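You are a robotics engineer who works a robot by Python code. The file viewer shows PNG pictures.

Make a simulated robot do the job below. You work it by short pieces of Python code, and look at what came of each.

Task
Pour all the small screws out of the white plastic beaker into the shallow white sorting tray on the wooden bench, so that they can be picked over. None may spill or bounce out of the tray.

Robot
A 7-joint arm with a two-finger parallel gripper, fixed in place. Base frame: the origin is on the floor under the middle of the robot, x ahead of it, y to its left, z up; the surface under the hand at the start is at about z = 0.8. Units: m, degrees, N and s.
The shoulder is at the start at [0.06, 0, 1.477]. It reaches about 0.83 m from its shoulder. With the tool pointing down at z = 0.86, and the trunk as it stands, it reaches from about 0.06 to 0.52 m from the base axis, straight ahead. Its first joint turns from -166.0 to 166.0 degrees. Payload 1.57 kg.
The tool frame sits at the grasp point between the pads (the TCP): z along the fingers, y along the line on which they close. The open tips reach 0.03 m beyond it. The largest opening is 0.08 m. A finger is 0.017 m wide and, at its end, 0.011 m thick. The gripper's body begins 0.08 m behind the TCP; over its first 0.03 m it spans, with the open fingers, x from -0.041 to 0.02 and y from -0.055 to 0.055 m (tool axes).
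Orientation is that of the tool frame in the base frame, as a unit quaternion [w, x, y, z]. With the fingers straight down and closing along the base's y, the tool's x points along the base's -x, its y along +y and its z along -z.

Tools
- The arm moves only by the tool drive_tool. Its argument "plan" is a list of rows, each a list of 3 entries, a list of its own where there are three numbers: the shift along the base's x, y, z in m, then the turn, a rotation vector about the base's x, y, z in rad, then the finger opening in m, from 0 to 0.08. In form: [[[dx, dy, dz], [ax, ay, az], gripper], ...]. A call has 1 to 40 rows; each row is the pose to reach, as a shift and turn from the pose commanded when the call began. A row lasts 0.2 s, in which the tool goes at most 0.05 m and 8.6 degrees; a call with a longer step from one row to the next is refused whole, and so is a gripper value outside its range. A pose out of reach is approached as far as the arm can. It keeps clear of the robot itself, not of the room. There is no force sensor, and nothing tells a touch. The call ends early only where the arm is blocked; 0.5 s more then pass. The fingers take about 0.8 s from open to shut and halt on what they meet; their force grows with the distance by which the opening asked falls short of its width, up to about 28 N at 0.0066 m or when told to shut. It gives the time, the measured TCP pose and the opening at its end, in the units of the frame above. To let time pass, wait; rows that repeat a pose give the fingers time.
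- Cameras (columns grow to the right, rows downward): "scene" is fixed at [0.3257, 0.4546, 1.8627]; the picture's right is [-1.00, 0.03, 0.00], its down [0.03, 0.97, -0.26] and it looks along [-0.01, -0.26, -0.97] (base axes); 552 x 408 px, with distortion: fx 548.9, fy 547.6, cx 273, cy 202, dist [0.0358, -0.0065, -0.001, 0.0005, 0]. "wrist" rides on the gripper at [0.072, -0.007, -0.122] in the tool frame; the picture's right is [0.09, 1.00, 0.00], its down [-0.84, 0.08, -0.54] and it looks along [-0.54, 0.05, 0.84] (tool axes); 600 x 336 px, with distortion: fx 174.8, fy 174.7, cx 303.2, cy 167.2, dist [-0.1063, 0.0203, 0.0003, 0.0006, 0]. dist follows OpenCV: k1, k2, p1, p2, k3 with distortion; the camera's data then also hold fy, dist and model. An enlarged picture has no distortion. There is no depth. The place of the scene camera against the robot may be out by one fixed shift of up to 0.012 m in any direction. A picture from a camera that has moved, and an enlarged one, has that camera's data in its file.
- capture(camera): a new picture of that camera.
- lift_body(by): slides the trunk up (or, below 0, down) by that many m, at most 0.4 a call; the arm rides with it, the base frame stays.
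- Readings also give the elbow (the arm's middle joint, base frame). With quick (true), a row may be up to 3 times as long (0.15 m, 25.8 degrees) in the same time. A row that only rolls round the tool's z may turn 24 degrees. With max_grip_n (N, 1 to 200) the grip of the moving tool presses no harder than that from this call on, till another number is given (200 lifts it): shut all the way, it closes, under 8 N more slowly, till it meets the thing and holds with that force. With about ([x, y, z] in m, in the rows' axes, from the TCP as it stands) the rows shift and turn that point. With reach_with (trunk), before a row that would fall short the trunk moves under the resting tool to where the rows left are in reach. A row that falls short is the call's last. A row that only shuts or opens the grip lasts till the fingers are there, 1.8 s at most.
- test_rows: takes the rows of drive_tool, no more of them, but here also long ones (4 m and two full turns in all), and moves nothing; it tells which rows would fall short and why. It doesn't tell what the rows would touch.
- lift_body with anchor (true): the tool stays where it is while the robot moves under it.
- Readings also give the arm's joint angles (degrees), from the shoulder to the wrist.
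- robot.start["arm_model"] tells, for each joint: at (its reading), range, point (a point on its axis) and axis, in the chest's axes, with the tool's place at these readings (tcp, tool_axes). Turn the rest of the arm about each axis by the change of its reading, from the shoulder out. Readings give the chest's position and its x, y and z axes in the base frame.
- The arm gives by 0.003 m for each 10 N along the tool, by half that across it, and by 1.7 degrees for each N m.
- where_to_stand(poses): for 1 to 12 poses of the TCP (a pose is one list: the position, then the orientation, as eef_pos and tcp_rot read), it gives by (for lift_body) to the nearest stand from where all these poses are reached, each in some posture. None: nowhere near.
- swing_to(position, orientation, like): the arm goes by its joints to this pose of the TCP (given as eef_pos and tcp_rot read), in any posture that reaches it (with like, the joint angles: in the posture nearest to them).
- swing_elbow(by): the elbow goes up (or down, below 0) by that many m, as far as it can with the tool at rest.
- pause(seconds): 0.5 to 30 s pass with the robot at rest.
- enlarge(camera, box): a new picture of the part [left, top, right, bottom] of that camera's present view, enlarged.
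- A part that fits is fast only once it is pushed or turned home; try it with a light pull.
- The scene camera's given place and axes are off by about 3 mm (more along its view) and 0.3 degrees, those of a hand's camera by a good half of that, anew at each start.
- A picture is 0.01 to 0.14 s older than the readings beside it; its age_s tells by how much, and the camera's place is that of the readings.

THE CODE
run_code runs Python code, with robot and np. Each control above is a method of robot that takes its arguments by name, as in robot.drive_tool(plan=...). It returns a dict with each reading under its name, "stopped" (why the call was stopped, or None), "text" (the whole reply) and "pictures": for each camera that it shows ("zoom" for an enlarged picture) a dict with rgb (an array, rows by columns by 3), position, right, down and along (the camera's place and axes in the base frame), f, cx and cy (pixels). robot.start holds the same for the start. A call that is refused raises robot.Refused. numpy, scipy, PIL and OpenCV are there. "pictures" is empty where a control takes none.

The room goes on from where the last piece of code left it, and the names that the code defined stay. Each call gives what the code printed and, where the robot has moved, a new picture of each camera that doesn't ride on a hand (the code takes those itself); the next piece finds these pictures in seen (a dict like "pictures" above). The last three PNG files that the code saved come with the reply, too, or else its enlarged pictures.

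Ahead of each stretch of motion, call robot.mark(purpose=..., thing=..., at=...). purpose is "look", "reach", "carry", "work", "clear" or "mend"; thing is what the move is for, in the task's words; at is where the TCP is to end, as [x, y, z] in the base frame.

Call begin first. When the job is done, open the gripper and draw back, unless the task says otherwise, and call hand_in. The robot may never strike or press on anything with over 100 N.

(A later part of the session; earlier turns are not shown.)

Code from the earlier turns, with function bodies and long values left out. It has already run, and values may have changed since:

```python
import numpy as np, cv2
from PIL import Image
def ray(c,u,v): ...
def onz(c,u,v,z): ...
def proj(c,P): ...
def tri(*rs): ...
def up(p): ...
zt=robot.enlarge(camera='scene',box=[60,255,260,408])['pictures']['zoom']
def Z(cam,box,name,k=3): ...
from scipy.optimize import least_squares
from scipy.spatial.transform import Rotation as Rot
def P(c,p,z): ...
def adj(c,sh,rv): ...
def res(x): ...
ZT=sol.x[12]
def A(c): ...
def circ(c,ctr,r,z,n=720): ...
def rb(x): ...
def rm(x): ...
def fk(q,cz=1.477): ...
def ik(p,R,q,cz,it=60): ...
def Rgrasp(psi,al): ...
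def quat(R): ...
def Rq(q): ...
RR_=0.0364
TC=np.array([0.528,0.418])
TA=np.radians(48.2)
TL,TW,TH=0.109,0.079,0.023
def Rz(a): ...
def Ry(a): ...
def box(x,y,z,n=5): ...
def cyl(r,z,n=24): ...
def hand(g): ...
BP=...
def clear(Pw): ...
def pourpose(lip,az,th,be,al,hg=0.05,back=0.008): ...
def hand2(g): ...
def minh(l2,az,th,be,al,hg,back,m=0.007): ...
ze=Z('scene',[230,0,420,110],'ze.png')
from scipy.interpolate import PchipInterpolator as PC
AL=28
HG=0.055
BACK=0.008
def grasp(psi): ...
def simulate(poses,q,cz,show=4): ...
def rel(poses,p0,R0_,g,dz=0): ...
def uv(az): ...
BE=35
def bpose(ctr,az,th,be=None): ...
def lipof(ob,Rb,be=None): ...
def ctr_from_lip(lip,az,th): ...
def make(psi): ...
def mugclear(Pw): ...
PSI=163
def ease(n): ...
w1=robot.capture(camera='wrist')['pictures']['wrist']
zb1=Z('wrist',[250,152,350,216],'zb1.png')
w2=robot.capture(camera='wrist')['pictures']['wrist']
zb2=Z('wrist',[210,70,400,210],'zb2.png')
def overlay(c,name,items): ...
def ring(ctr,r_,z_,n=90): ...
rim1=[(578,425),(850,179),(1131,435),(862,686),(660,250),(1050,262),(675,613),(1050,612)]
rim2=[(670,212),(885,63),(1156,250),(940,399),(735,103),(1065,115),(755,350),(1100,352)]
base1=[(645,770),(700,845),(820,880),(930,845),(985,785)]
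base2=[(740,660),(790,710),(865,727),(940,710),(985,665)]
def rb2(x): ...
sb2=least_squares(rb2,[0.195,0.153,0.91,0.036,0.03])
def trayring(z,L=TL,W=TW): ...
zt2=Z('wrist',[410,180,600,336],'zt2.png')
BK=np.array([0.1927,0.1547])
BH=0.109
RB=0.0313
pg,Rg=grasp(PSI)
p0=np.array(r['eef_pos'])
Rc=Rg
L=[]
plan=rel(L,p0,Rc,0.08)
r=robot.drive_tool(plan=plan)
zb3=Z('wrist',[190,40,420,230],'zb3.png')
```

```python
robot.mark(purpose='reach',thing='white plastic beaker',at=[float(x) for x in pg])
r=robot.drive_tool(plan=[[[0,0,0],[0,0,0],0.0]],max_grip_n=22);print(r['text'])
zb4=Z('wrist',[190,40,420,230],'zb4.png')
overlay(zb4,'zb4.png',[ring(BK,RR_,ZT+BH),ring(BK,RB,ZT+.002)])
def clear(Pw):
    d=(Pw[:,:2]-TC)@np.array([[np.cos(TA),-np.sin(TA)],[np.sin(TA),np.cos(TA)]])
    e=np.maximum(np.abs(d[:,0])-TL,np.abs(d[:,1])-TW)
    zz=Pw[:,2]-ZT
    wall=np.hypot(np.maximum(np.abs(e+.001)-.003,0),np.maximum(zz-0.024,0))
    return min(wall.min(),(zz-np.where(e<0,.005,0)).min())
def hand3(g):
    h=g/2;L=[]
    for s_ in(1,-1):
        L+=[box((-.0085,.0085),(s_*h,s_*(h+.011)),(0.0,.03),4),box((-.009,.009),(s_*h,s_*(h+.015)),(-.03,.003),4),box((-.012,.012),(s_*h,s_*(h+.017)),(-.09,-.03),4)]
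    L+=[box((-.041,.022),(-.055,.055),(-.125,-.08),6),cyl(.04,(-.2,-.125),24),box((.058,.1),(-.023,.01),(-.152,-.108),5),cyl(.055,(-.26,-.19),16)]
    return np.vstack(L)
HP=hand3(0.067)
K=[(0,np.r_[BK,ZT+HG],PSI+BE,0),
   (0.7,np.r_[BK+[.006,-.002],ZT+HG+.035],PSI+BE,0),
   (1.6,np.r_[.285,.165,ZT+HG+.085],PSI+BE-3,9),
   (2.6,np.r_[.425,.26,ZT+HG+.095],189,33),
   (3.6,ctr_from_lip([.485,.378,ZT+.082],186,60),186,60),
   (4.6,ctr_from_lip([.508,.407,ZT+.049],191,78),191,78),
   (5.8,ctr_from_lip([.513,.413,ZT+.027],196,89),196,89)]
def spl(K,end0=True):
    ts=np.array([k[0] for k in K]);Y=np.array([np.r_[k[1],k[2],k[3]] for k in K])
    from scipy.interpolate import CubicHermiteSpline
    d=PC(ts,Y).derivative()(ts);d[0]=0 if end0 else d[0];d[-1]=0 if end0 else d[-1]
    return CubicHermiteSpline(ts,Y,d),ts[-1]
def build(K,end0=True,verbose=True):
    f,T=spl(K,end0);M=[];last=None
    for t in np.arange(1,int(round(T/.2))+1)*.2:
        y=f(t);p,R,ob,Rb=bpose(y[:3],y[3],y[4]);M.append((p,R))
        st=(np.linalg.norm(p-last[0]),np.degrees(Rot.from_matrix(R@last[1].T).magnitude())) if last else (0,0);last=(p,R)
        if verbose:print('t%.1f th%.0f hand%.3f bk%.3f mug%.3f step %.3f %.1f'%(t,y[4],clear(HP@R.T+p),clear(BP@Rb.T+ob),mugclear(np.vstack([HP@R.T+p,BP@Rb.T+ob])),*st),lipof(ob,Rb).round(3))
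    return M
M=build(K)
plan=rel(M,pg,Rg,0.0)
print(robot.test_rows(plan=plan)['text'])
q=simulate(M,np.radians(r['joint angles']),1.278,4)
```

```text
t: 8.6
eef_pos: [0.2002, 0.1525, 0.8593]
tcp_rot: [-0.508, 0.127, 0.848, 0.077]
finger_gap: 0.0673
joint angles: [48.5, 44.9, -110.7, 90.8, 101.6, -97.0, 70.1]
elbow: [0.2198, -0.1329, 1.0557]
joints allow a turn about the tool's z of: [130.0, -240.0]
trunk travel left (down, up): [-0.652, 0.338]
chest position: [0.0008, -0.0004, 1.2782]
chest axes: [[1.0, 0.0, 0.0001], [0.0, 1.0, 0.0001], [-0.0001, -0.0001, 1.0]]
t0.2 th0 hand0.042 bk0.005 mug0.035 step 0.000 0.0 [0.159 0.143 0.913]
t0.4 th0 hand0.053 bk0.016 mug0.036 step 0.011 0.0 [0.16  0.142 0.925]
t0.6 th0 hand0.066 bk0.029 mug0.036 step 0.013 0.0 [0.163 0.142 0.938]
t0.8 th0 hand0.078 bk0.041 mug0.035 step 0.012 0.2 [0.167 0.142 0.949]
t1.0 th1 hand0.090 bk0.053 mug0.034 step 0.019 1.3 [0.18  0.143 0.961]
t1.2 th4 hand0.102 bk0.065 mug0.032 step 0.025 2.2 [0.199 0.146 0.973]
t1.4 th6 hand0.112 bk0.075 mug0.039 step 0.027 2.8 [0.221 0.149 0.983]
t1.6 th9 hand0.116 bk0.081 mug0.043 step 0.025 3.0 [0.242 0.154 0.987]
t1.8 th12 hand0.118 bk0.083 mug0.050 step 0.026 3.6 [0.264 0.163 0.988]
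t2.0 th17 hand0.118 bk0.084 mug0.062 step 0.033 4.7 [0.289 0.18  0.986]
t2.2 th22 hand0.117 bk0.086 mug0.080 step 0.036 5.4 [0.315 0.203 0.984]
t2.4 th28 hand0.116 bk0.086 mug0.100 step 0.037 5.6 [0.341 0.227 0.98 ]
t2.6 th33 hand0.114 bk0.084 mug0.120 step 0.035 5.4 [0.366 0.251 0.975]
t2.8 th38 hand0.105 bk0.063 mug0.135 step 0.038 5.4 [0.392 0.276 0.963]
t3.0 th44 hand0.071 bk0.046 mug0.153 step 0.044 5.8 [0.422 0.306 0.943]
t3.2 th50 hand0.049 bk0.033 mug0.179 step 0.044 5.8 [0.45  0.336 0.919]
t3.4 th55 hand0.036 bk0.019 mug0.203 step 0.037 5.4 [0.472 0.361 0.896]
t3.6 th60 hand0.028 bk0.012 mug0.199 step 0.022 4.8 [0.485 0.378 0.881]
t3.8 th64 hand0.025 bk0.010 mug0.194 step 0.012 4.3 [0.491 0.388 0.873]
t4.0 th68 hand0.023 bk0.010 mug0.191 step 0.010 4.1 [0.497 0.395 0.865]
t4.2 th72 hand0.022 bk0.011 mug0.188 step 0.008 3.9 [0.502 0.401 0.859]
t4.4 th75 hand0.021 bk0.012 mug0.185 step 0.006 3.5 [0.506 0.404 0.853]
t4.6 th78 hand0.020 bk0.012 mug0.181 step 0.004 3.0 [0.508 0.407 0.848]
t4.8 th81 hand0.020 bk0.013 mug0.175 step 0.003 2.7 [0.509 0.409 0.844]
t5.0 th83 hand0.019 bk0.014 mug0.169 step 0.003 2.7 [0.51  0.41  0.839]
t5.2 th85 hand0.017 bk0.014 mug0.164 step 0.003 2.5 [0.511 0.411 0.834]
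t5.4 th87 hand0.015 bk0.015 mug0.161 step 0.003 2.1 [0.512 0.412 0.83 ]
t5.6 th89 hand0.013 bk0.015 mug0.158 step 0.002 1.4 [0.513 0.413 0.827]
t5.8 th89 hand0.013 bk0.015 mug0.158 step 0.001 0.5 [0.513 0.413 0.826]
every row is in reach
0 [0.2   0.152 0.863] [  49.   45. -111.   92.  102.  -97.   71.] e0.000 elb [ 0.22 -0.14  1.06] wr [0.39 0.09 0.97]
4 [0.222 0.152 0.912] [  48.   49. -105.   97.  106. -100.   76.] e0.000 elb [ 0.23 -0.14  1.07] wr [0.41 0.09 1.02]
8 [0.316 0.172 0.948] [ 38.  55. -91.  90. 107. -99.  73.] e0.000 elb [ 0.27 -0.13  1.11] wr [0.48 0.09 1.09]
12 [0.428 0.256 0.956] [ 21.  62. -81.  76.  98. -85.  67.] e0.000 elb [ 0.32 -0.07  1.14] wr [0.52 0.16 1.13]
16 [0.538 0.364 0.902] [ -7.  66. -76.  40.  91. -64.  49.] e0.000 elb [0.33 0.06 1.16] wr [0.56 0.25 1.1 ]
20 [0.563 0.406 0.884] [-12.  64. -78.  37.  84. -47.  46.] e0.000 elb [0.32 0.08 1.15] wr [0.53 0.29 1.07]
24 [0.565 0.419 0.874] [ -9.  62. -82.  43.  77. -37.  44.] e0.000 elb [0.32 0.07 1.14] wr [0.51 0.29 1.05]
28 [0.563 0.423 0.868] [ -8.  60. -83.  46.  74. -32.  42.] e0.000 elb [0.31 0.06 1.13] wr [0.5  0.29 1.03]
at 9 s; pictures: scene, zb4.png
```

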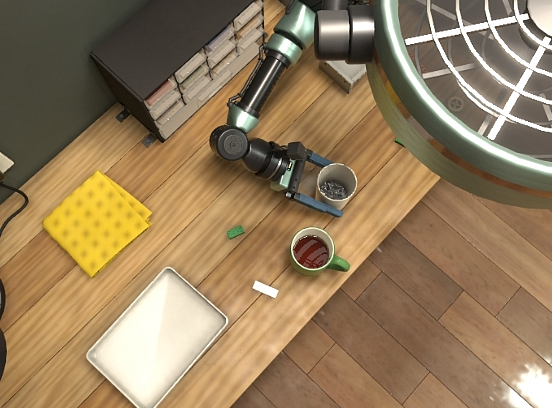

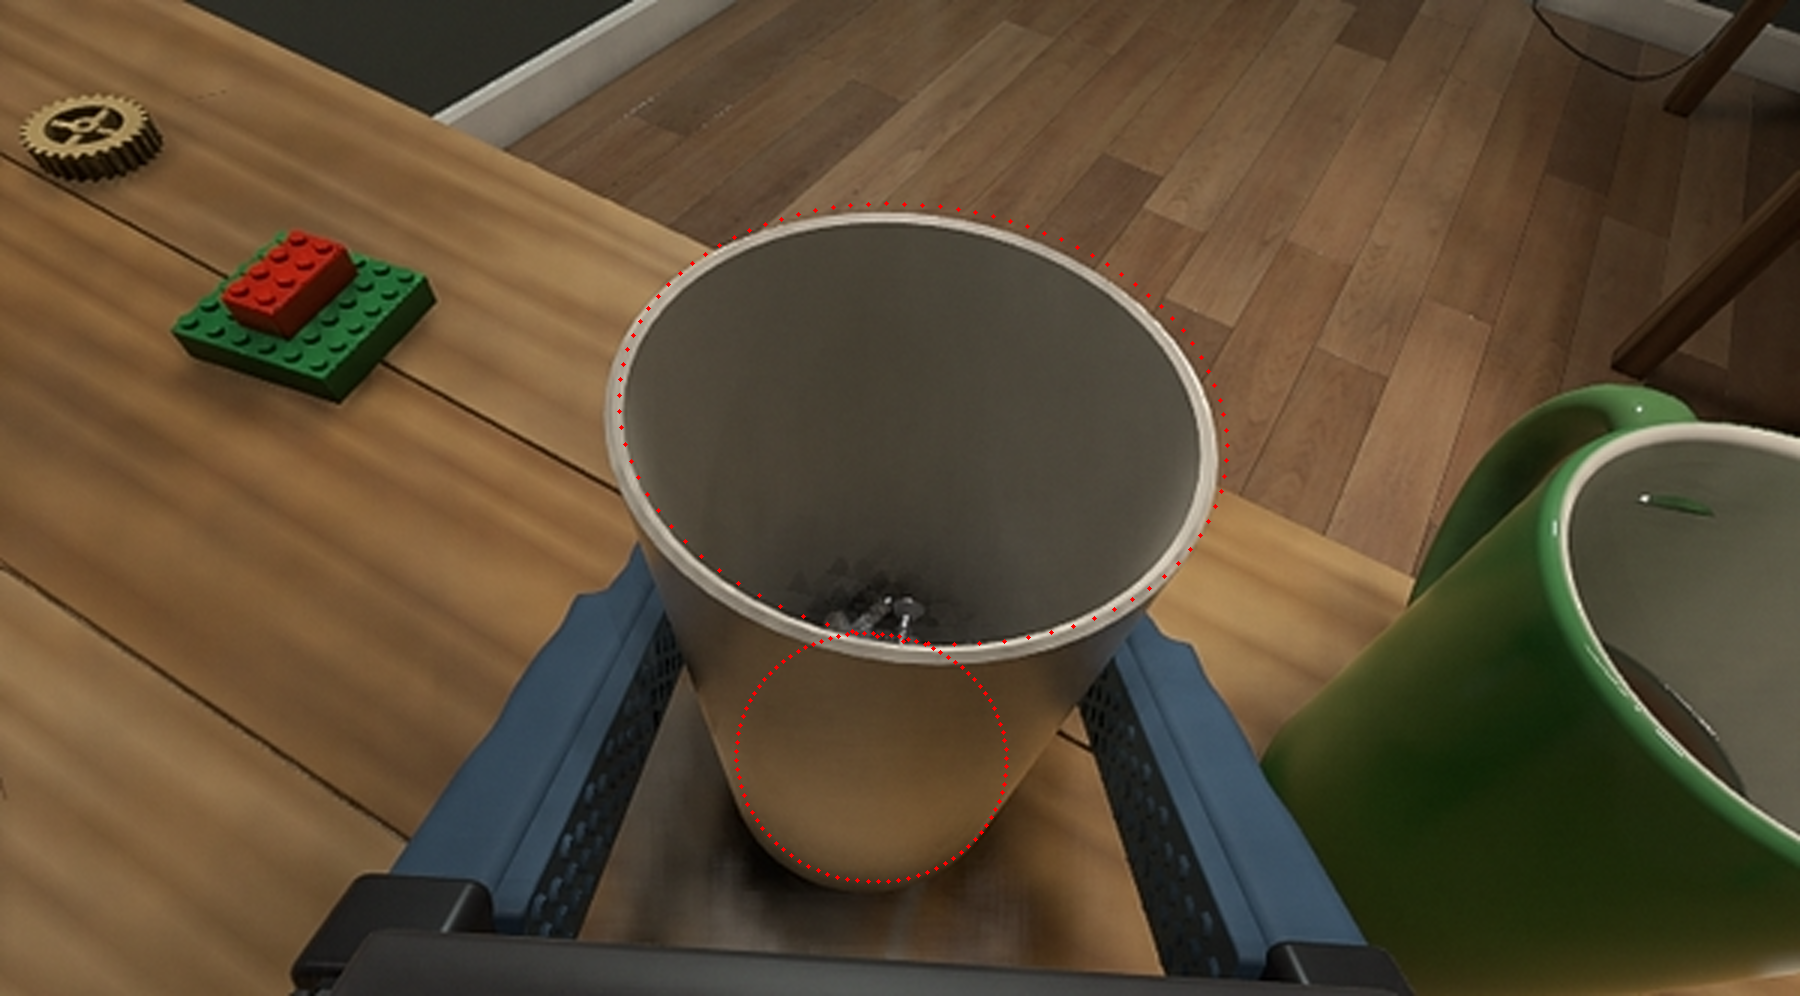

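```python
K=[(0,np.r_[BK,ZT+HG],PSI+BE,0),
   (0.7,np.r_[BK+[.006,-.002],ZT+HG+.035],PSI+BE,0),
   (1.6,np.r_[.285,.163,ZT+HG+.085],PSI+BE-3,9),
   (2.6,np.r_[.425,.26,ZT+HG+.095],189,33),
   (4.2,ctr_from_lip([.489,.384,ZT+.086],186,62),186,62)]
M=build(K,verbose=False)
plan=rel(M,pg,Rg,0.0)
print(min(clear(BP@(R@Rgrasp(0,AL).T).T+p+BACK*R[:,2]-(R@Rgrasp(0,AL).T)@[0,0,HG]) for p,R in M[4:]))
tt=robot.test_rows(plan=plan)['text'];print(tt)
assert 'every row' in tt
robot.mark(purpose='carry',thing='white plastic beaker',at=[float(x) for x in M[-1][0]])
r=robot.drive_tool(plan=plan);print(r['text']);CUR=M[-1];KC=K[-1];print(CUR[0],quat(CUR[1]))
def held(r):
    R=Rq(r['tcp_rot']);Rb=R@Rgrasp(0,AL).T;ob=np.array(r['eef_pos'])+BACK*R[:,2]-Rb@[0,0,HG];return ob,Rb
def look(r):
    ob,Rb=held(r);print('lip',lipof(ob,Rb),'tilt',np.degrees(np.arccos(Rb[2,2])))
    w=robot.capture(camera='wrist')['pictures']['wrist']
    overlay(w,'wrist.png',[trayring(ZT+TH)])
    c=Z('wrist',[190,40,420,230],'zb4.png')
    overlay(c,'zb4.png',[ring([0,0],RR_,BH)@Rb.T+ob,ring([0,0],RB,.002)@Rb.T+ob])
    Z('scene',[50,235,270,408],'zs.png')
look(r)
```

```text
0.018494641691477638
every row is in reach
t: 13.2
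eef_pos: [0.5532, 0.3875, 0.9002]
tcp_rot: [-0.016, 0.092, 0.96, 0.265]
finger_gap: 0.0676
joint angles: [-10.7, 66.0, -75.2, 36.0, 88.0, -57.4, 47.8]
elbow: [0.3269, 0.0789, 1.1609]
joints allow a turn about the tool's z of: [120.0, -220.0]
trunk travel left (down, up): [-0.652, 0.338]
chest position: [0.001, -0.0003, 1.2782]
chest axes: [[1.0, 0.0, -0.0002], [0.0, 1.0, -0.0001], [0.0002, 0.0001, 1.0]]
[0.55324019 0.3866781  0.89915488] [-0.013895586904563113, 0.09106566058389329, 0.9597983294288808, 0.2651435930821764]
lip [0.48889657 0.38486249 0.88683287] tilt 61.74032496274686
at 13 s; pictures: scene, wrist.png, zb4.png, zs.png
```

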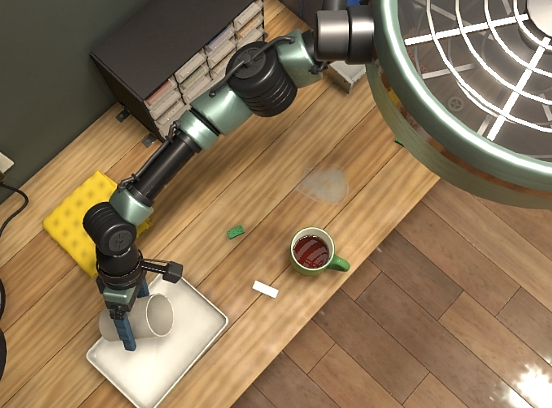

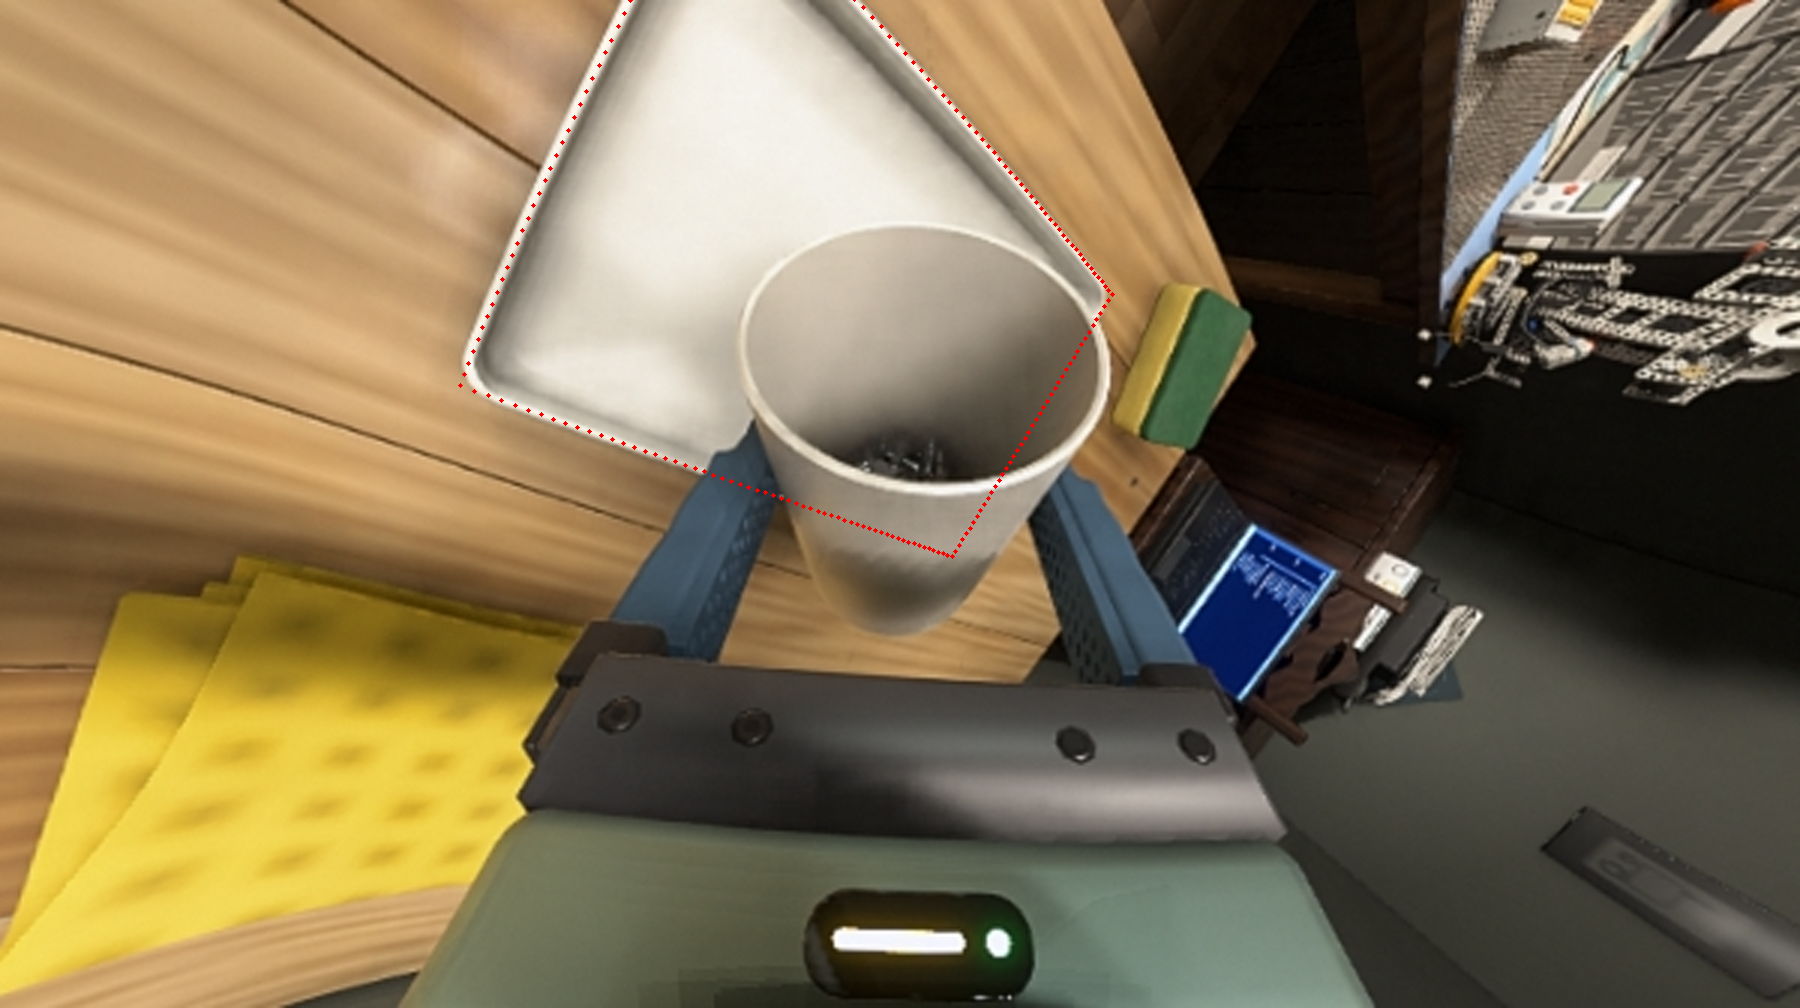

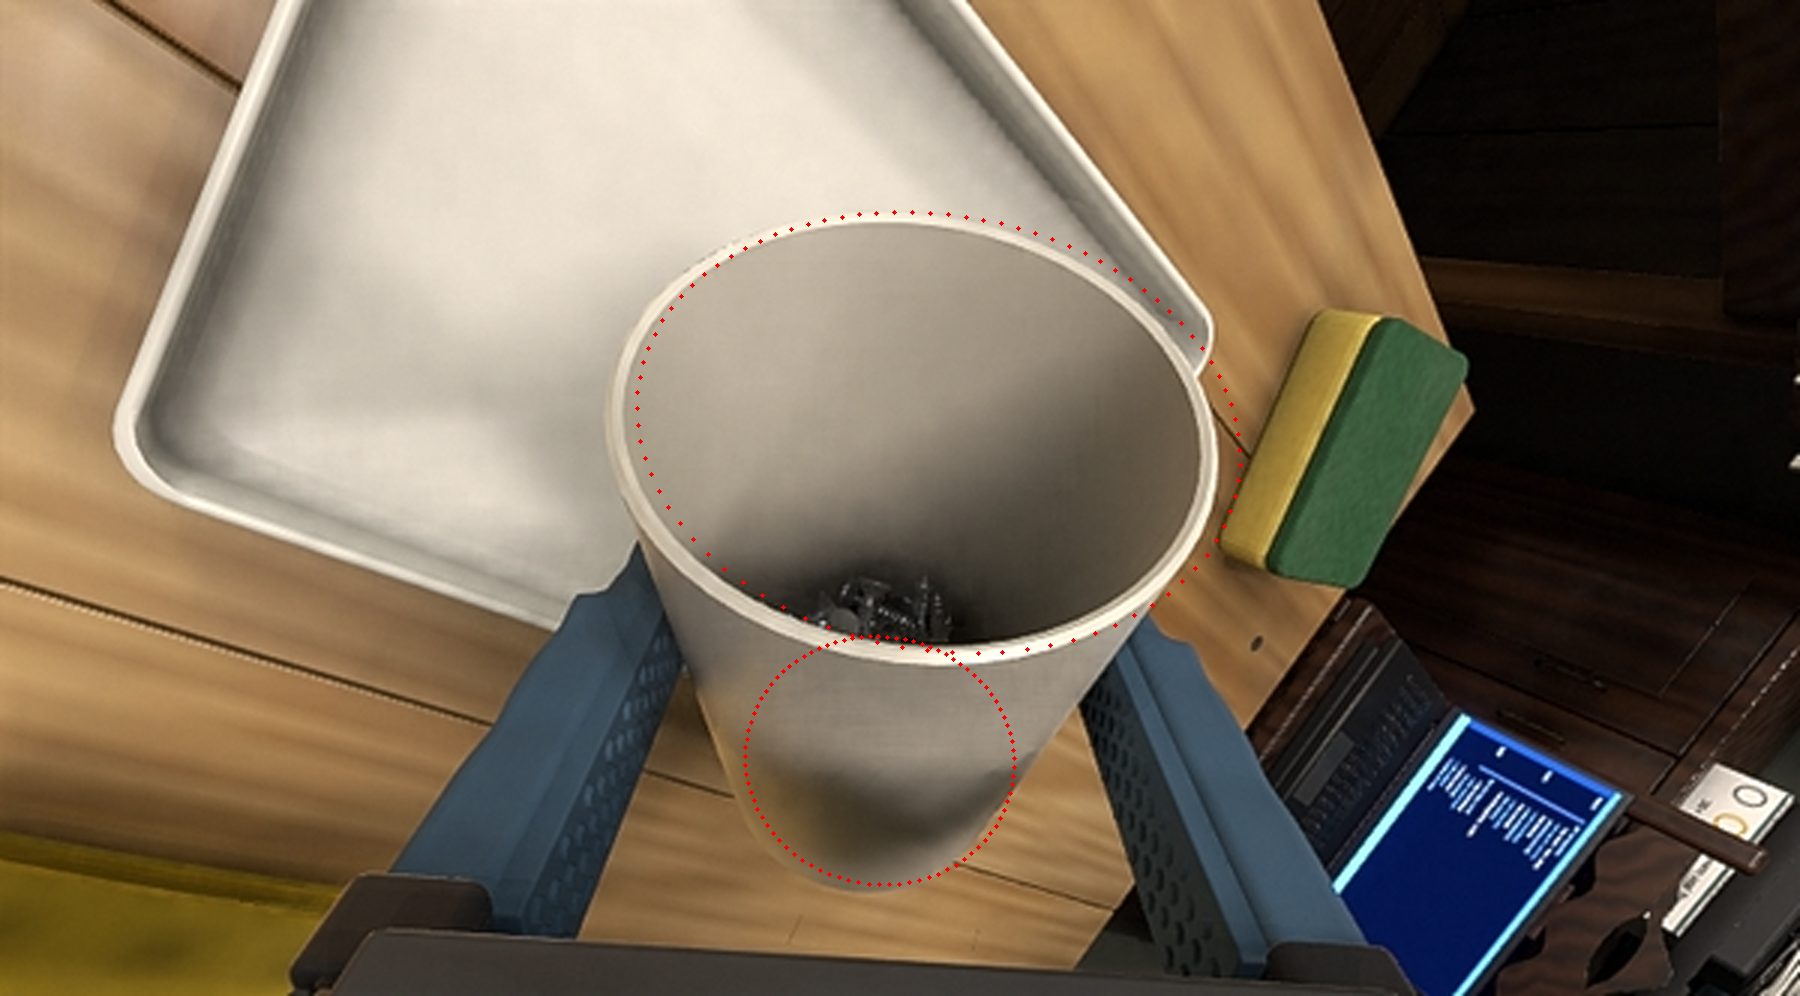

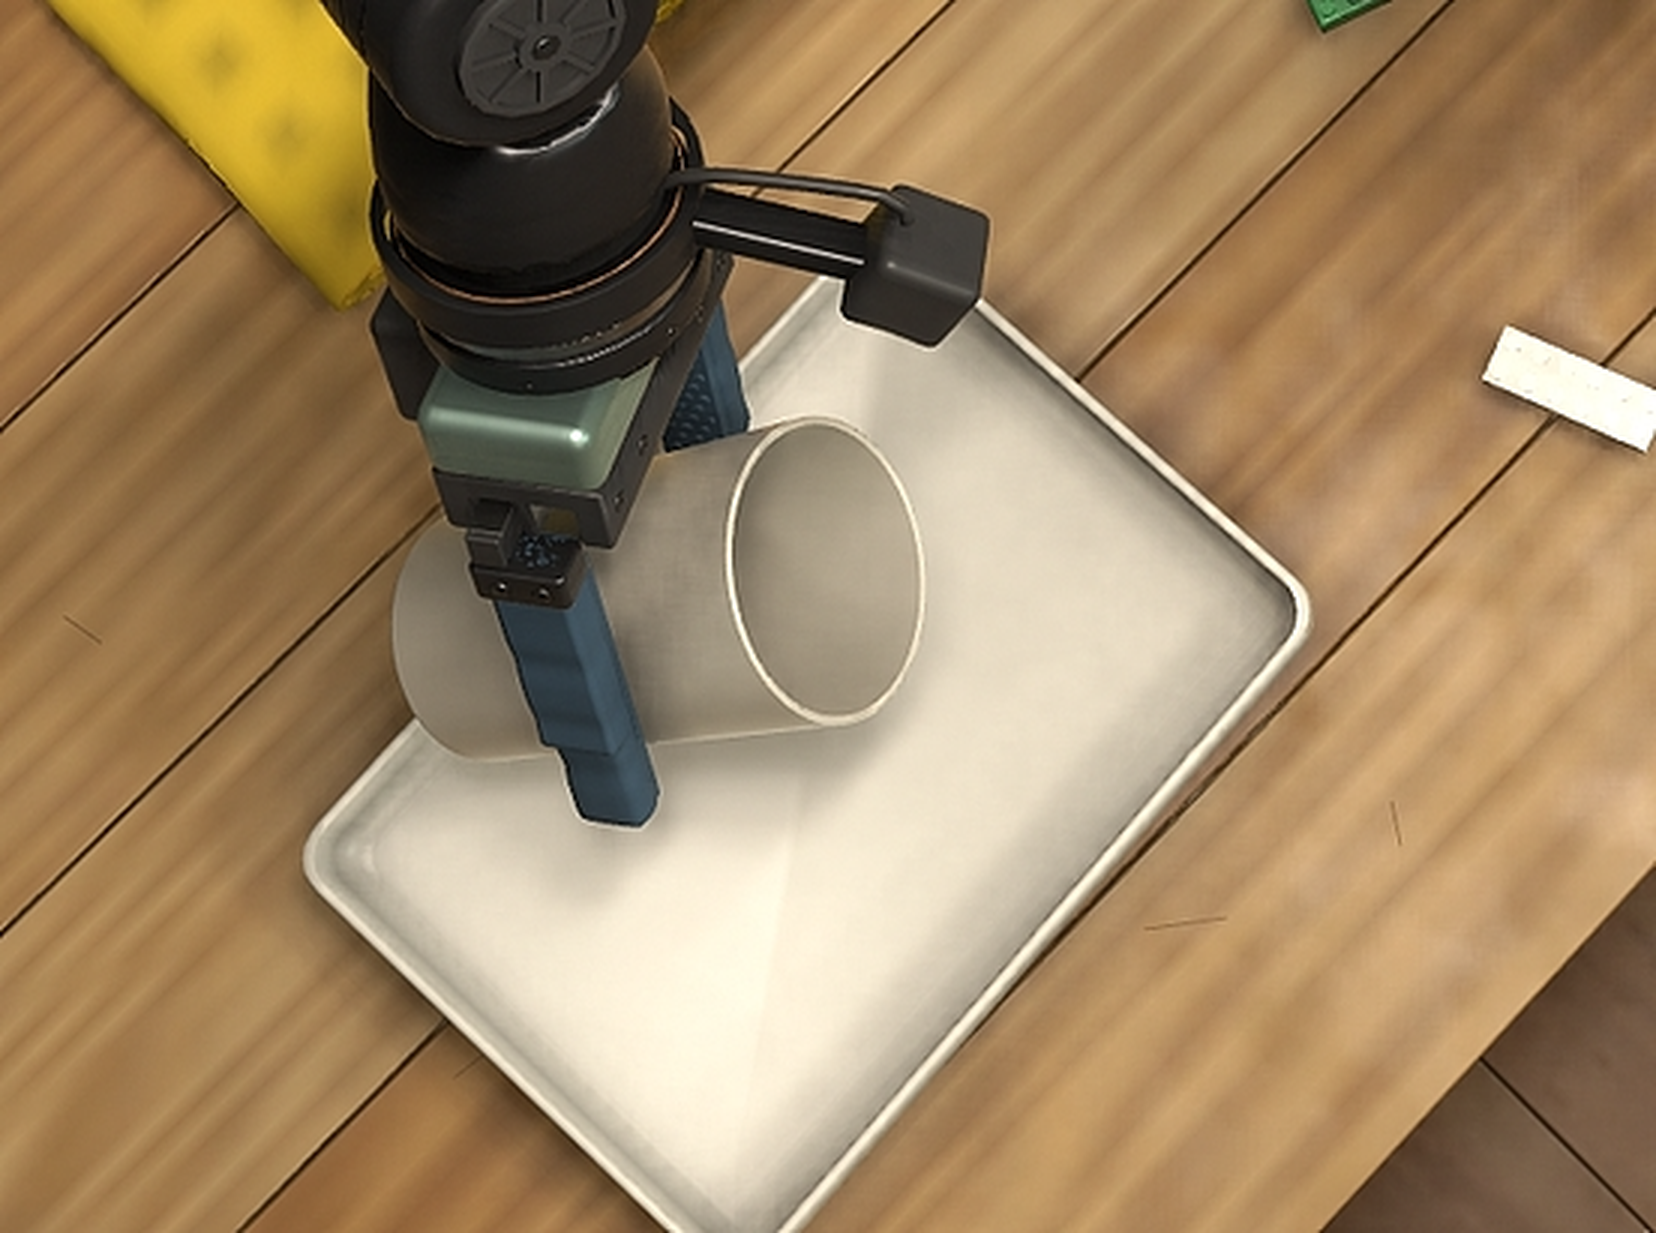

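```python
K=[KC,
   (1.2,ctr_from_lip([.508,.407,ZT+.049],192,78),192,78),
   (2.4,ctr_from_lip([.514,.413,ZT+.026],198,89),198,89),
   (3.6,ctr_from_lip([.520,.416,ZT+.017],200,97),200,97),
   (5.4,ctr_from_lip([.527,.419,ZT+.015],201,105),201,105)]
K[0]=(0,)+KC[1:]
M=build(K)
plan=rel(M,*CUR,0.0)
tt=robot.test_rows(plan=plan)['text'];print(tt)
assert 'every row' in tt
assert min(clear(HP@R.T+p) for p,R in M)>0.006
robot.mark(purpose='work',thing='pour the small screws into the sorting tray',at=[float(x) for x in M[-1][0]])
r=robot.drive_tool(plan=plan);print(r['text']);CUR=M[-1];KC=K[-1];print(CUR[0],quat(CUR[1]))
look(r)
```

```text
t0.2 th63 hand0.032 bk0.018 mug0.201 step 0.000 0.0 [0.49  0.385 0.883]
t0.4 th65 hand0.029 bk0.017 mug0.197 step 0.006 2.4 [0.493 0.389 0.878]
t0.6 th68 hand0.026 bk0.015 mug0.193 step 0.008 3.4 [0.497 0.394 0.87 ]
t0.8 th72 hand0.024 bk0.014 mug0.190 step 0.008 3.8 [0.502 0.399 0.862]
t1.0 th75 hand0.022 bk0.013 mug0.186 step 0.007 3.6 [0.506 0.404 0.855]
t1.2 th78 hand0.021 bk0.013 mug0.182 step 0.005 2.9 [0.508 0.407 0.848]
t1.4 th80 hand0.021 bk0.013 mug0.177 step 0.004 2.4 [0.509 0.409 0.844]
t1.6 th82 hand0.019 bk0.013 mug0.173 step 0.003 2.3 [0.51  0.41  0.839]
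t1.8 th84 hand0.016 bk0.014 mug0.169 step 0.003 2.2 [0.511 0.411 0.835]
t2.0 th86 hand0.014 bk0.015 mug0.166 step 0.003 2.1 [0.512 0.412 0.831]
t2.2 th87 hand0.013 bk0.015 mug0.163 step 0.002 1.9 [0.513 0.412 0.828]
t2.4 th89 hand0.012 bk0.016 mug0.161 step 0.001 1.7 [0.514 0.413 0.825]
t2.6 th91 hand0.011 bk0.017 mug0.159 step 0.001 1.6 [0.515 0.414 0.824]
t2.8 th92 hand0.011 bk0.017 mug0.157 step 0.001 1.5 [0.516 0.414 0.822]
t3.0 th93 hand0.011 bk0.016 mug0.156 step 0.001 1.4 [0.517 0.415 0.82 ]
t3.2 th95 hand0.011 bk0.014 mug0.154 step 0.001 1.3 [0.518 0.415 0.819]
t3.4 th96 hand0.011 bk0.013 mug0.153 step 0.000 1.2 [0.519 0.416 0.818]
t3.6 th97 hand0.011 bk0.012 mug0.151 step 0.000 1.1 [0.52  0.416 0.816]
t3.8 th98 hand0.011 bk0.011 mug0.150 step 0.000 1.1 [0.521 0.416 0.816]
t4.0 th99 hand0.012 bk0.011 mug0.148 step 0.000 1.2 [0.522 0.417 0.815]
t4.2 th101 hand0.012 bk0.010 mug0.147 step 0.001 1.2 [0.523 0.417 0.815]
t4.4 th102 hand0.013 bk0.010 mug0.146 step 0.001 1.2 [0.524 0.418 0.814]
t4.6 th103 hand0.014 bk0.010 mug0.145 step 0.001 1.1 [0.525 0.418 0.814]
t4.8 th104 hand0.015 bk0.010 mug0.144 step 0.001 0.9 [0.526 0.418 0.814]
t5.0 th104 hand0.016 bk0.010 mug0.143 step 0.001 0.7 [0.526 0.419 0.814]
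t5.2 th105 hand0.016 bk0.010 mug0.143 step 0.000 0.5 [0.527 0.419 0.814]
t5.4 th105 hand0.017 bk0.010 mug0.143 step 0.000 0.2 [0.527 0.419 0.814]
every row is in reach
t: 18.8
eef_pos: [0.5642, 0.4287, 0.8678]
tcp_rot: [0.288, -0.129, 0.879, 0.357]
finger_gap: 0.0672
joint angles: [-3.1, 53.8, -84.2, 52.1, 59.8, -18.0, 39.9]
elbow: [0.299, 0.0447, 1.1027]
joints allow a turn about the tool's z of: [160.0, -360.0]
trunk travel left (down, up): [-0.652, 0.338]
chest position: [0.001, -0.0003, 1.2786]
chest axes: [[1.0, 0.0, -0.0001], [0.0, 1.0, -0.0001], [0.0001, 0.0001, 1.0]]
[0.56356727 0.42869711 0.86824781] [0.28923835732209147, -0.12823676028406705, 0.87869961880096, 0.35746816065841774]
lip [0.52756063 0.41883759 0.81412638] tilt 104.87292854542858
at 19 s; pictures: scene, wrist.png, zb4.png, zs.png
```

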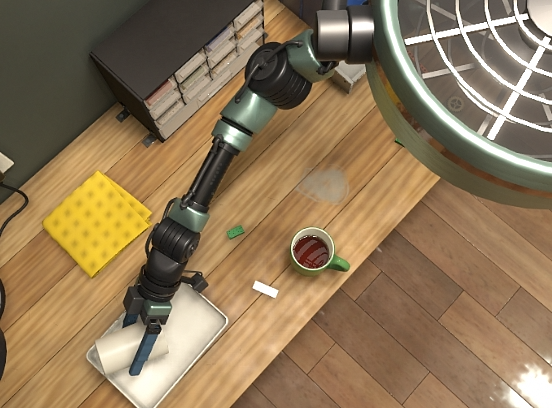

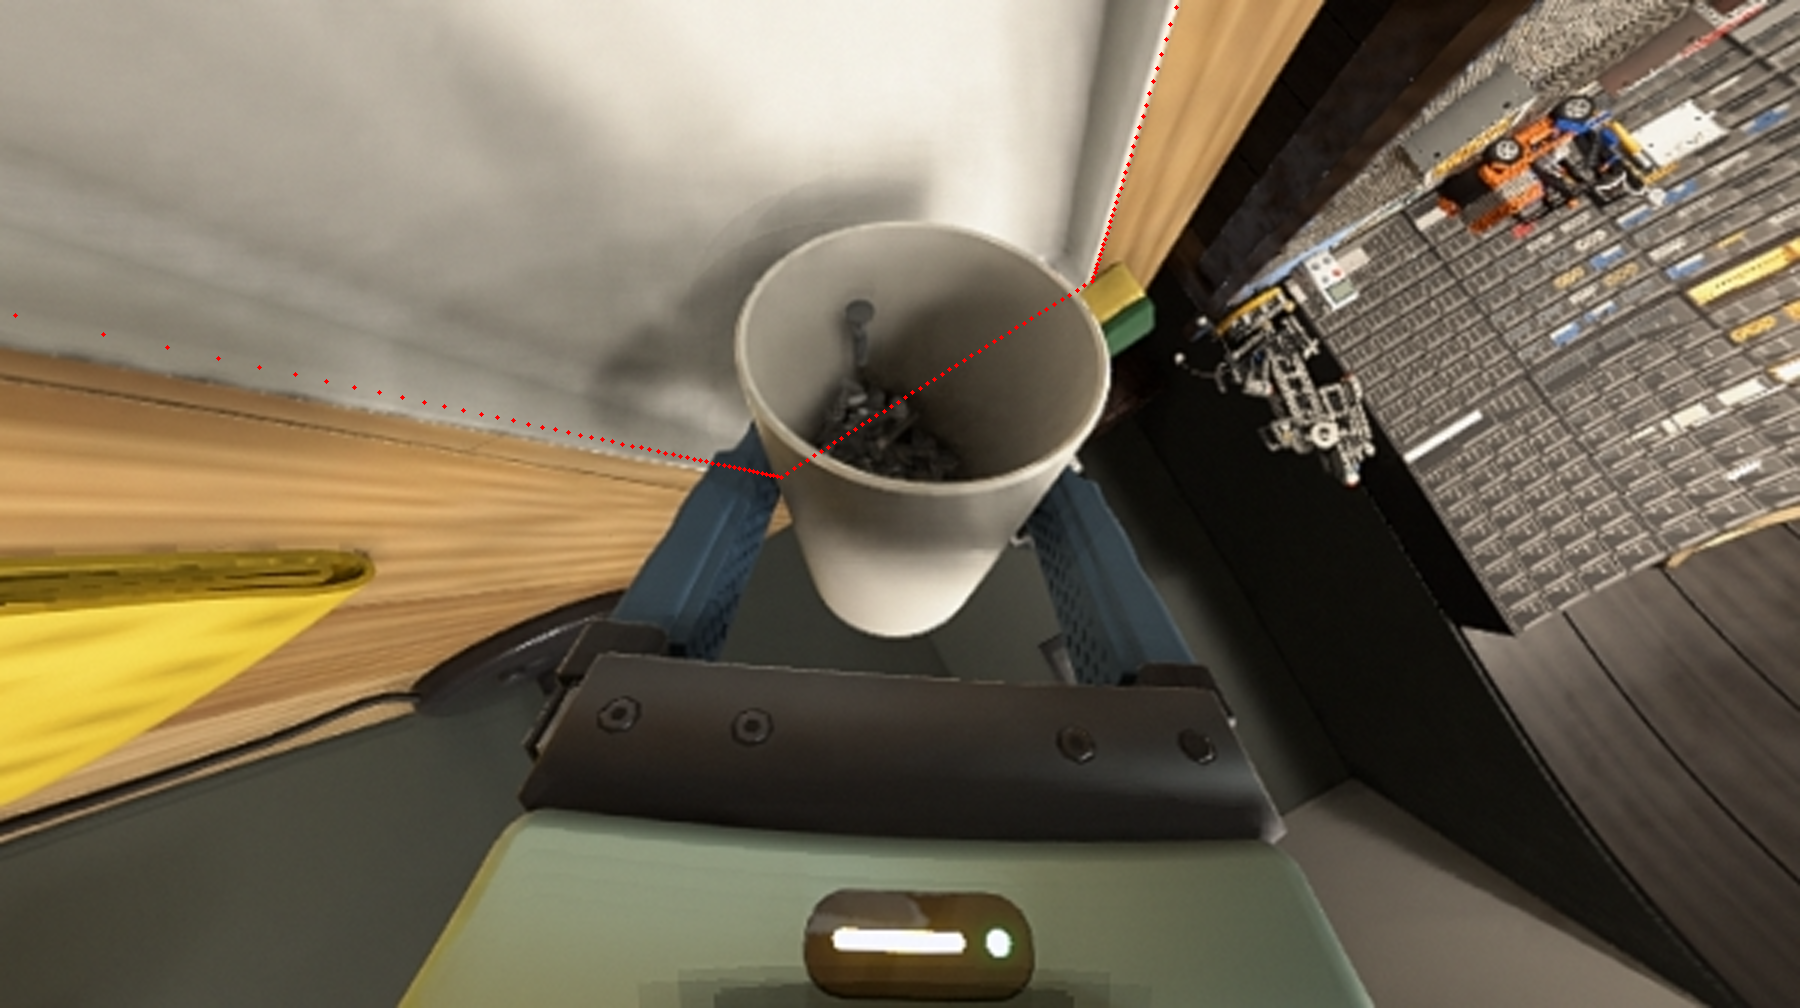

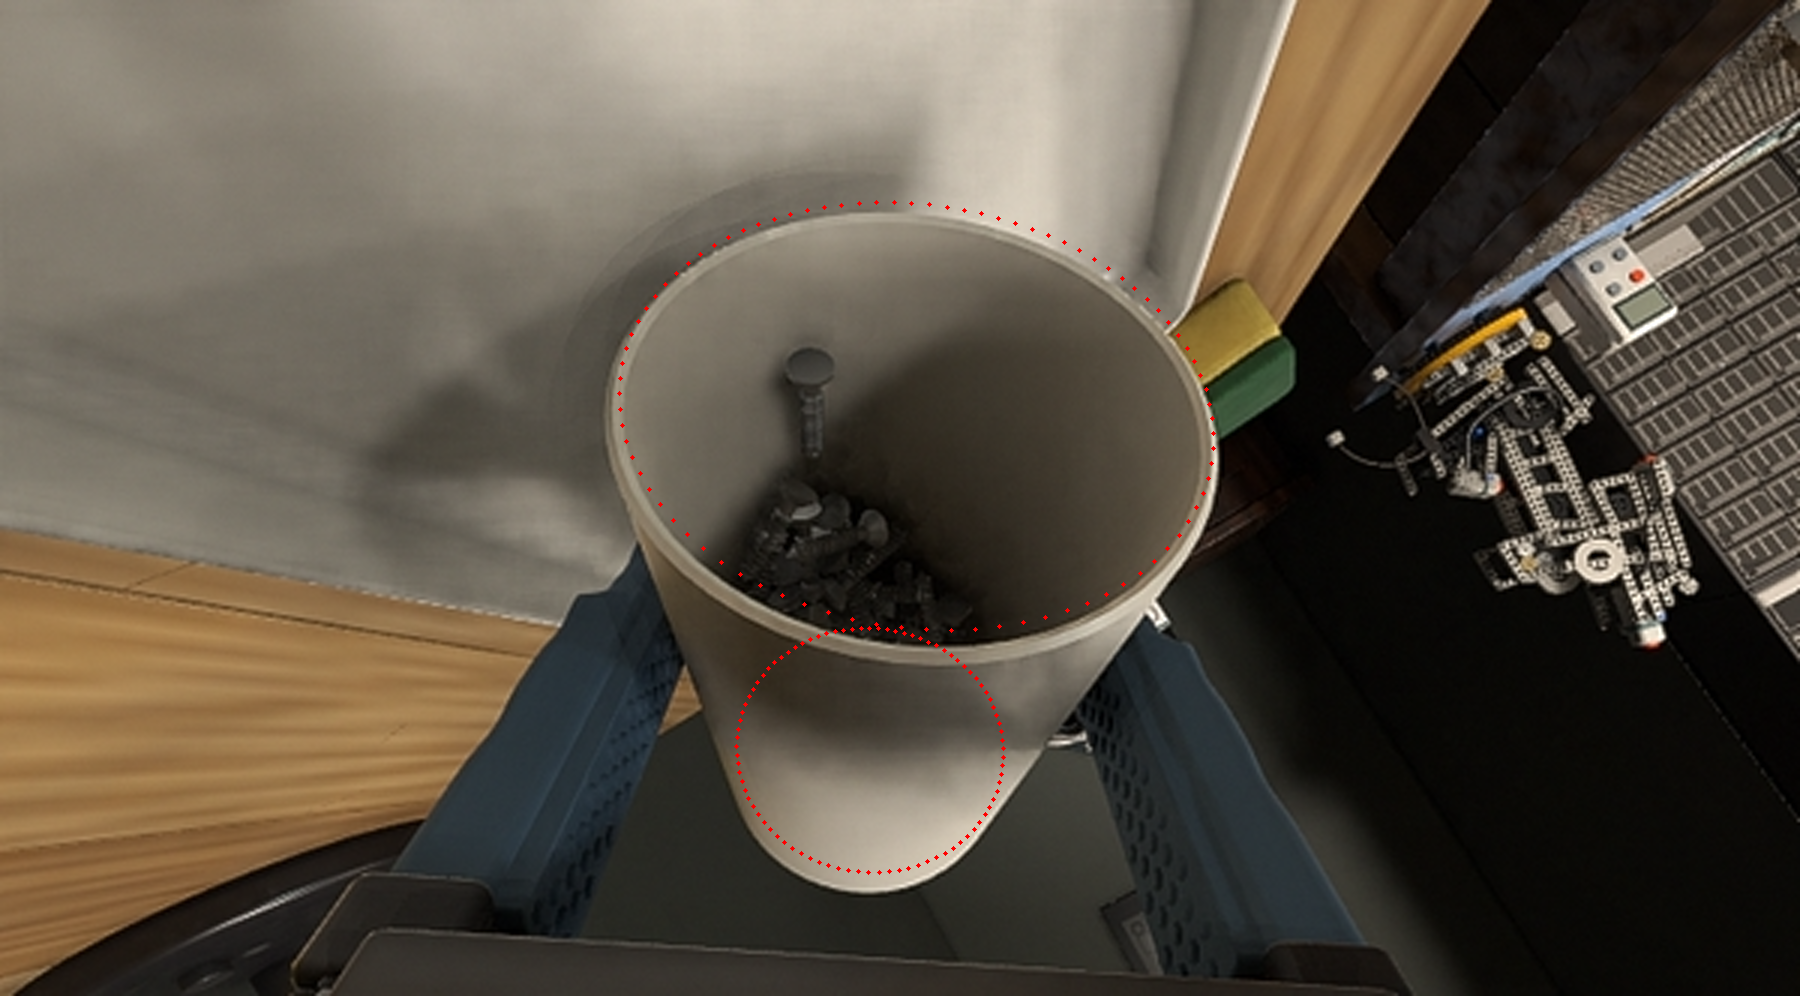

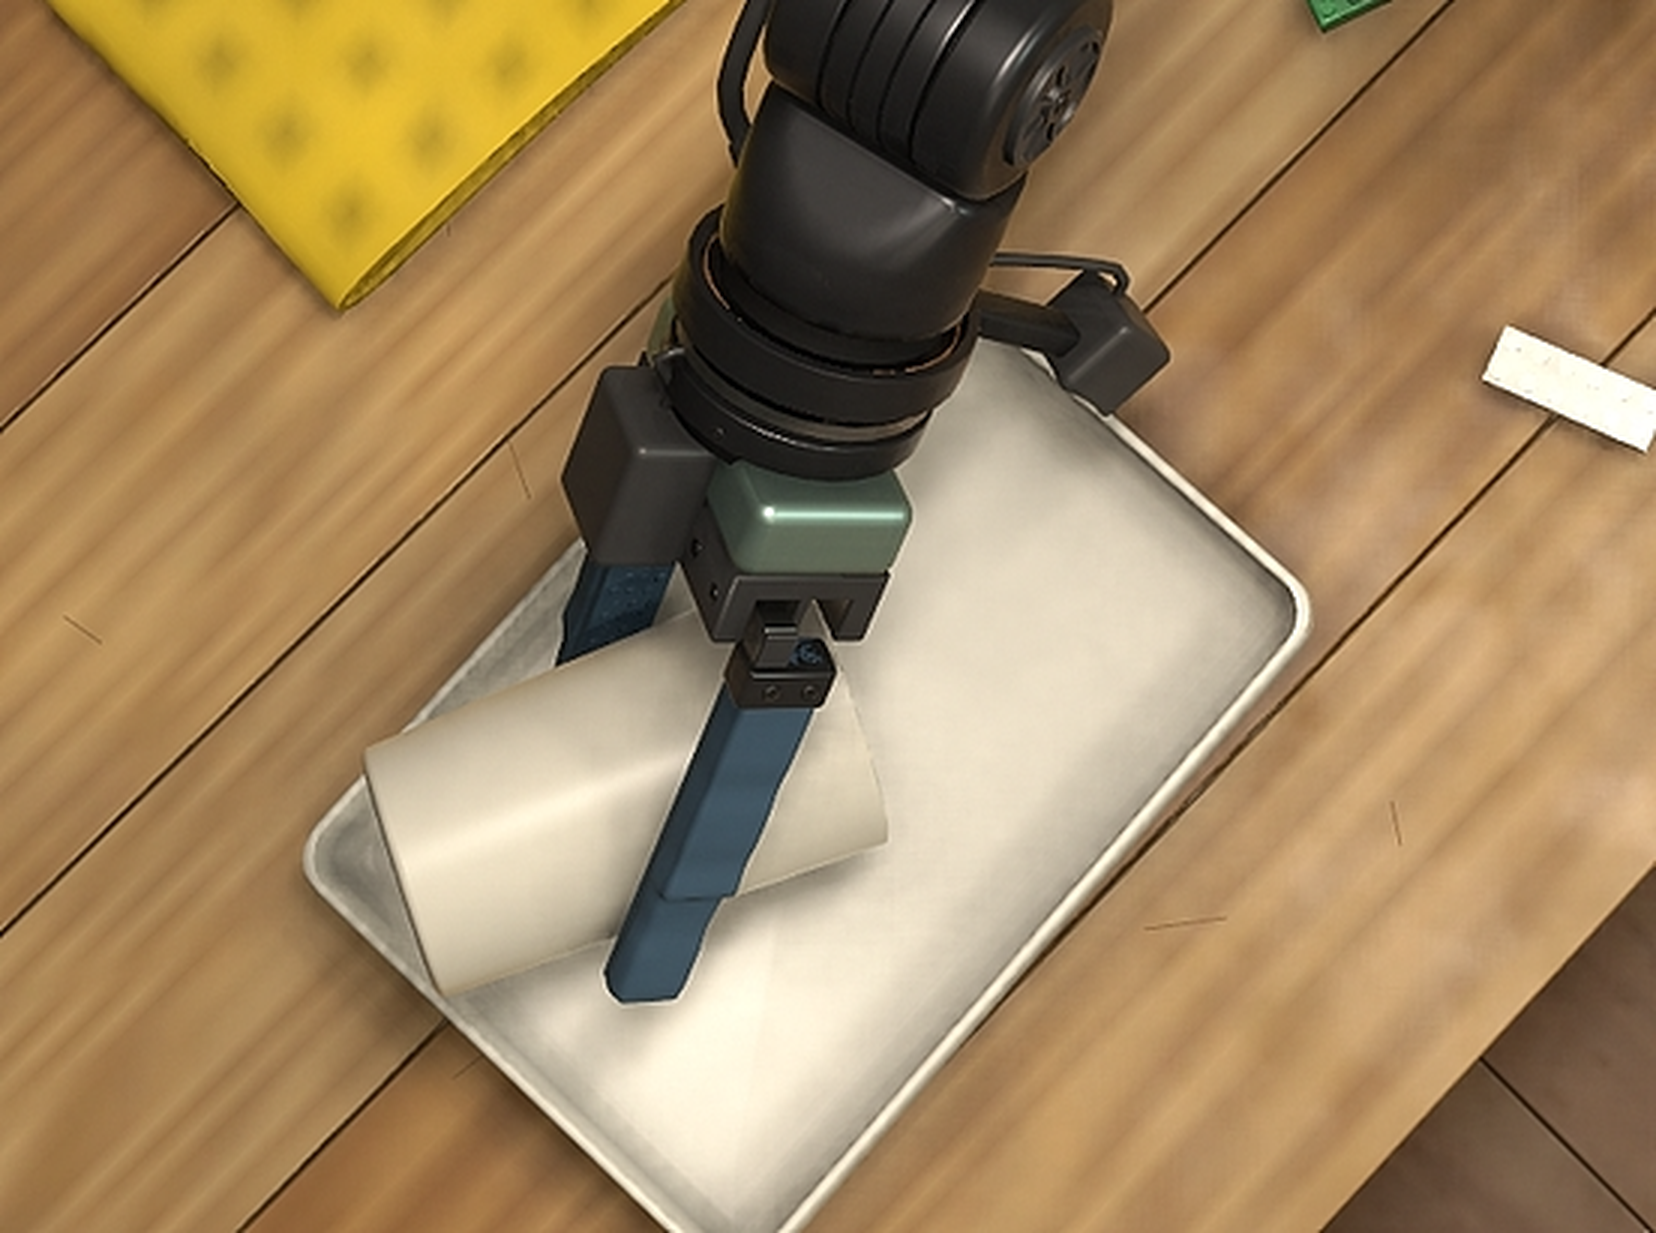

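```python
ca=np.array([-0.54,0.05,0.84]);cr=np.array([0.09,1.0,0]);cd=np.array([-0.84,0.08,-0.54])
CAM=np.array([0.072,-0.007,-0.122])+box((-.016,.016),(-.016,.016),(-.034,.002),4)@np.array([cr,cd,ca])
HP=np.vstack([hand3(0.067),CAM])
K=[(0,)+KC[1:],
   (1.0,ctr_from_lip([.529,.420,ZT+.015],202,107.5),202,107.5),
   (3.4,ctr_from_lip([.535,.424,ZT+.016],204,114),204,114),
   (5.6,ctr_from_lip([.543,.429,ZT+.018],205,119),205,119)]
M=build(K)
plan=rel(M,*CUR,0.0)
tt=robot.test_rows(plan=plan)['text'];print(tt)
assert 'every row' in tt
assert min(clear(HP@R.T+p) for p,R in M)>0.006
robot.mark(purpose='work',thing='pour the small screws into the sorting tray',at=[float(x) for x in M[-1][0]])
r=robot.drive_tool(plan=plan);print(r['text']);CUR=M[-1];KC=K[-1];print(CUR[0],quat(CUR[1]))
look(r)
```

```text
t0.2 th105 hand0.017 bk0.010 mug0.143 step 0.000 0.0 [0.527 0.419 0.814]
t0.4 th106 hand0.017 bk0.010 mug0.143 step 0.000 0.5 [0.527 0.419 0.814]
t0.6 th106 hand0.018 bk0.010 mug0.142 step 0.000 0.7 [0.528 0.419 0.814]
t0.8 th107 hand0.019 bk0.010 mug0.142 step 0.000 0.7 [0.528 0.42  0.814]
t1.0 th108 hand0.019 bk0.010 mug0.142 step 0.000 0.6 [0.529 0.42  0.814]
t1.2 th108 hand0.020 bk0.010 mug0.142 step 0.000 0.6 [0.529 0.42  0.815]
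t1.4 th109 hand0.020 bk0.010 mug0.142 step 0.000 0.6 [0.53  0.421 0.815]
t1.6 th109 hand0.021 bk0.010 mug0.142 step 0.000 0.6 [0.53  0.421 0.815]
t1.8 th110 hand0.021 bk0.010 mug0.141 step 0.000 0.6 [0.531 0.421 0.815]
t2.0 th110 hand0.022 bk0.010 mug0.141 step 0.000 0.6 [0.531 0.421 0.815]
t2.2 th111 hand0.023 bk0.010 mug0.142 step 0.000 0.6 [0.532 0.422 0.815]
t2.4 th111 hand0.023 bk0.010 mug0.142 step 0.000 0.6 [0.533 0.422 0.815]
t2.6 th112 hand0.022 bk0.010 mug0.142 step 0.000 0.6 [0.533 0.422 0.815]
t2.8 th112 hand0.021 bk0.010 mug0.142 step 0.000 0.6 [0.534 0.423 0.815]
t3.0 th113 hand0.020 bk0.011 mug0.142 step 0.000 0.6 [0.534 0.423 0.815]
t3.2 th113 hand0.019 bk0.011 mug0.142 step 0.000 0.5 [0.535 0.424 0.815]
t3.4 th114 hand0.019 bk0.011 mug0.142 step 0.000 0.5 [0.535 0.424 0.815]
t3.6 th115 hand0.018 bk0.011 mug0.142 step 0.001 0.5 [0.536 0.424 0.816]
t3.8 th115 hand0.017 bk0.011 mug0.143 step 0.001 0.6 [0.536 0.425 0.816]
t4.0 th116 hand0.016 bk0.011 mug0.142 step 0.001 0.6 [0.537 0.426 0.816]
t4.2 th116 hand0.015 bk0.012 mug0.140 step 0.001 0.6 [0.538 0.426 0.816]
t4.4 th117 hand0.014 bk0.012 mug0.139 step 0.001 0.6 [0.539 0.427 0.817]
t4.6 th117 hand0.013 bk0.012 mug0.138 step 0.001 0.6 [0.54  0.427 0.817]
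t4.8 th118 hand0.013 bk0.012 mug0.138 step 0.001 0.5 [0.541 0.428 0.817]
t5.0 th118 hand0.012 bk0.013 mug0.137 step 0.001 0.4 [0.542 0.428 0.817]
t5.2 th119 hand0.011 bk0.013 mug0.136 step 0.000 0.3 [0.542 0.429 0.817]
t5.4 th119 hand0.011 bk0.013 mug0.136 step 0.000 0.2 [0.543 0.429 0.817]
t5.6 th119 hand0.011 bk0.013 mug0.136 step 0.000 0.1 [0.543 0.429 0.817]
every row is in reach
t: 24.9
eef_pos: [0.5654, 0.4349, 0.879]
tcp_rot: [0.382, -0.184, 0.817, 0.391]
finger_gap: 0.0669
joint angles: [-2.0, 51.0, -86.2, 51.4, 55.6, -3.0, 33.4]
elbow: [0.2928, 0.0373, 1.0917]
joints allow a turn about the tool's z of: [190.0, -360.0]
trunk travel left (down, up): [-0.652, 0.338]
chest position: [0.0009, -0.0004, 1.2786]
chest axes: [[1.0, 0.0, 0.0], [0.0, 1.0, 0.0], [0.0, 0.0, 1.0]]
[0.56600353 0.43525638 0.87875068] [0.37920514864116056, -0.18396921678486905, 0.8177074830521641, 0.3920628198134731]
lip [0.54271833 0.42869405 0.81761925] tilt 119.28252197084531
at 25 s; pictures: scene, wrist.png, zb4.png, zs.png
```

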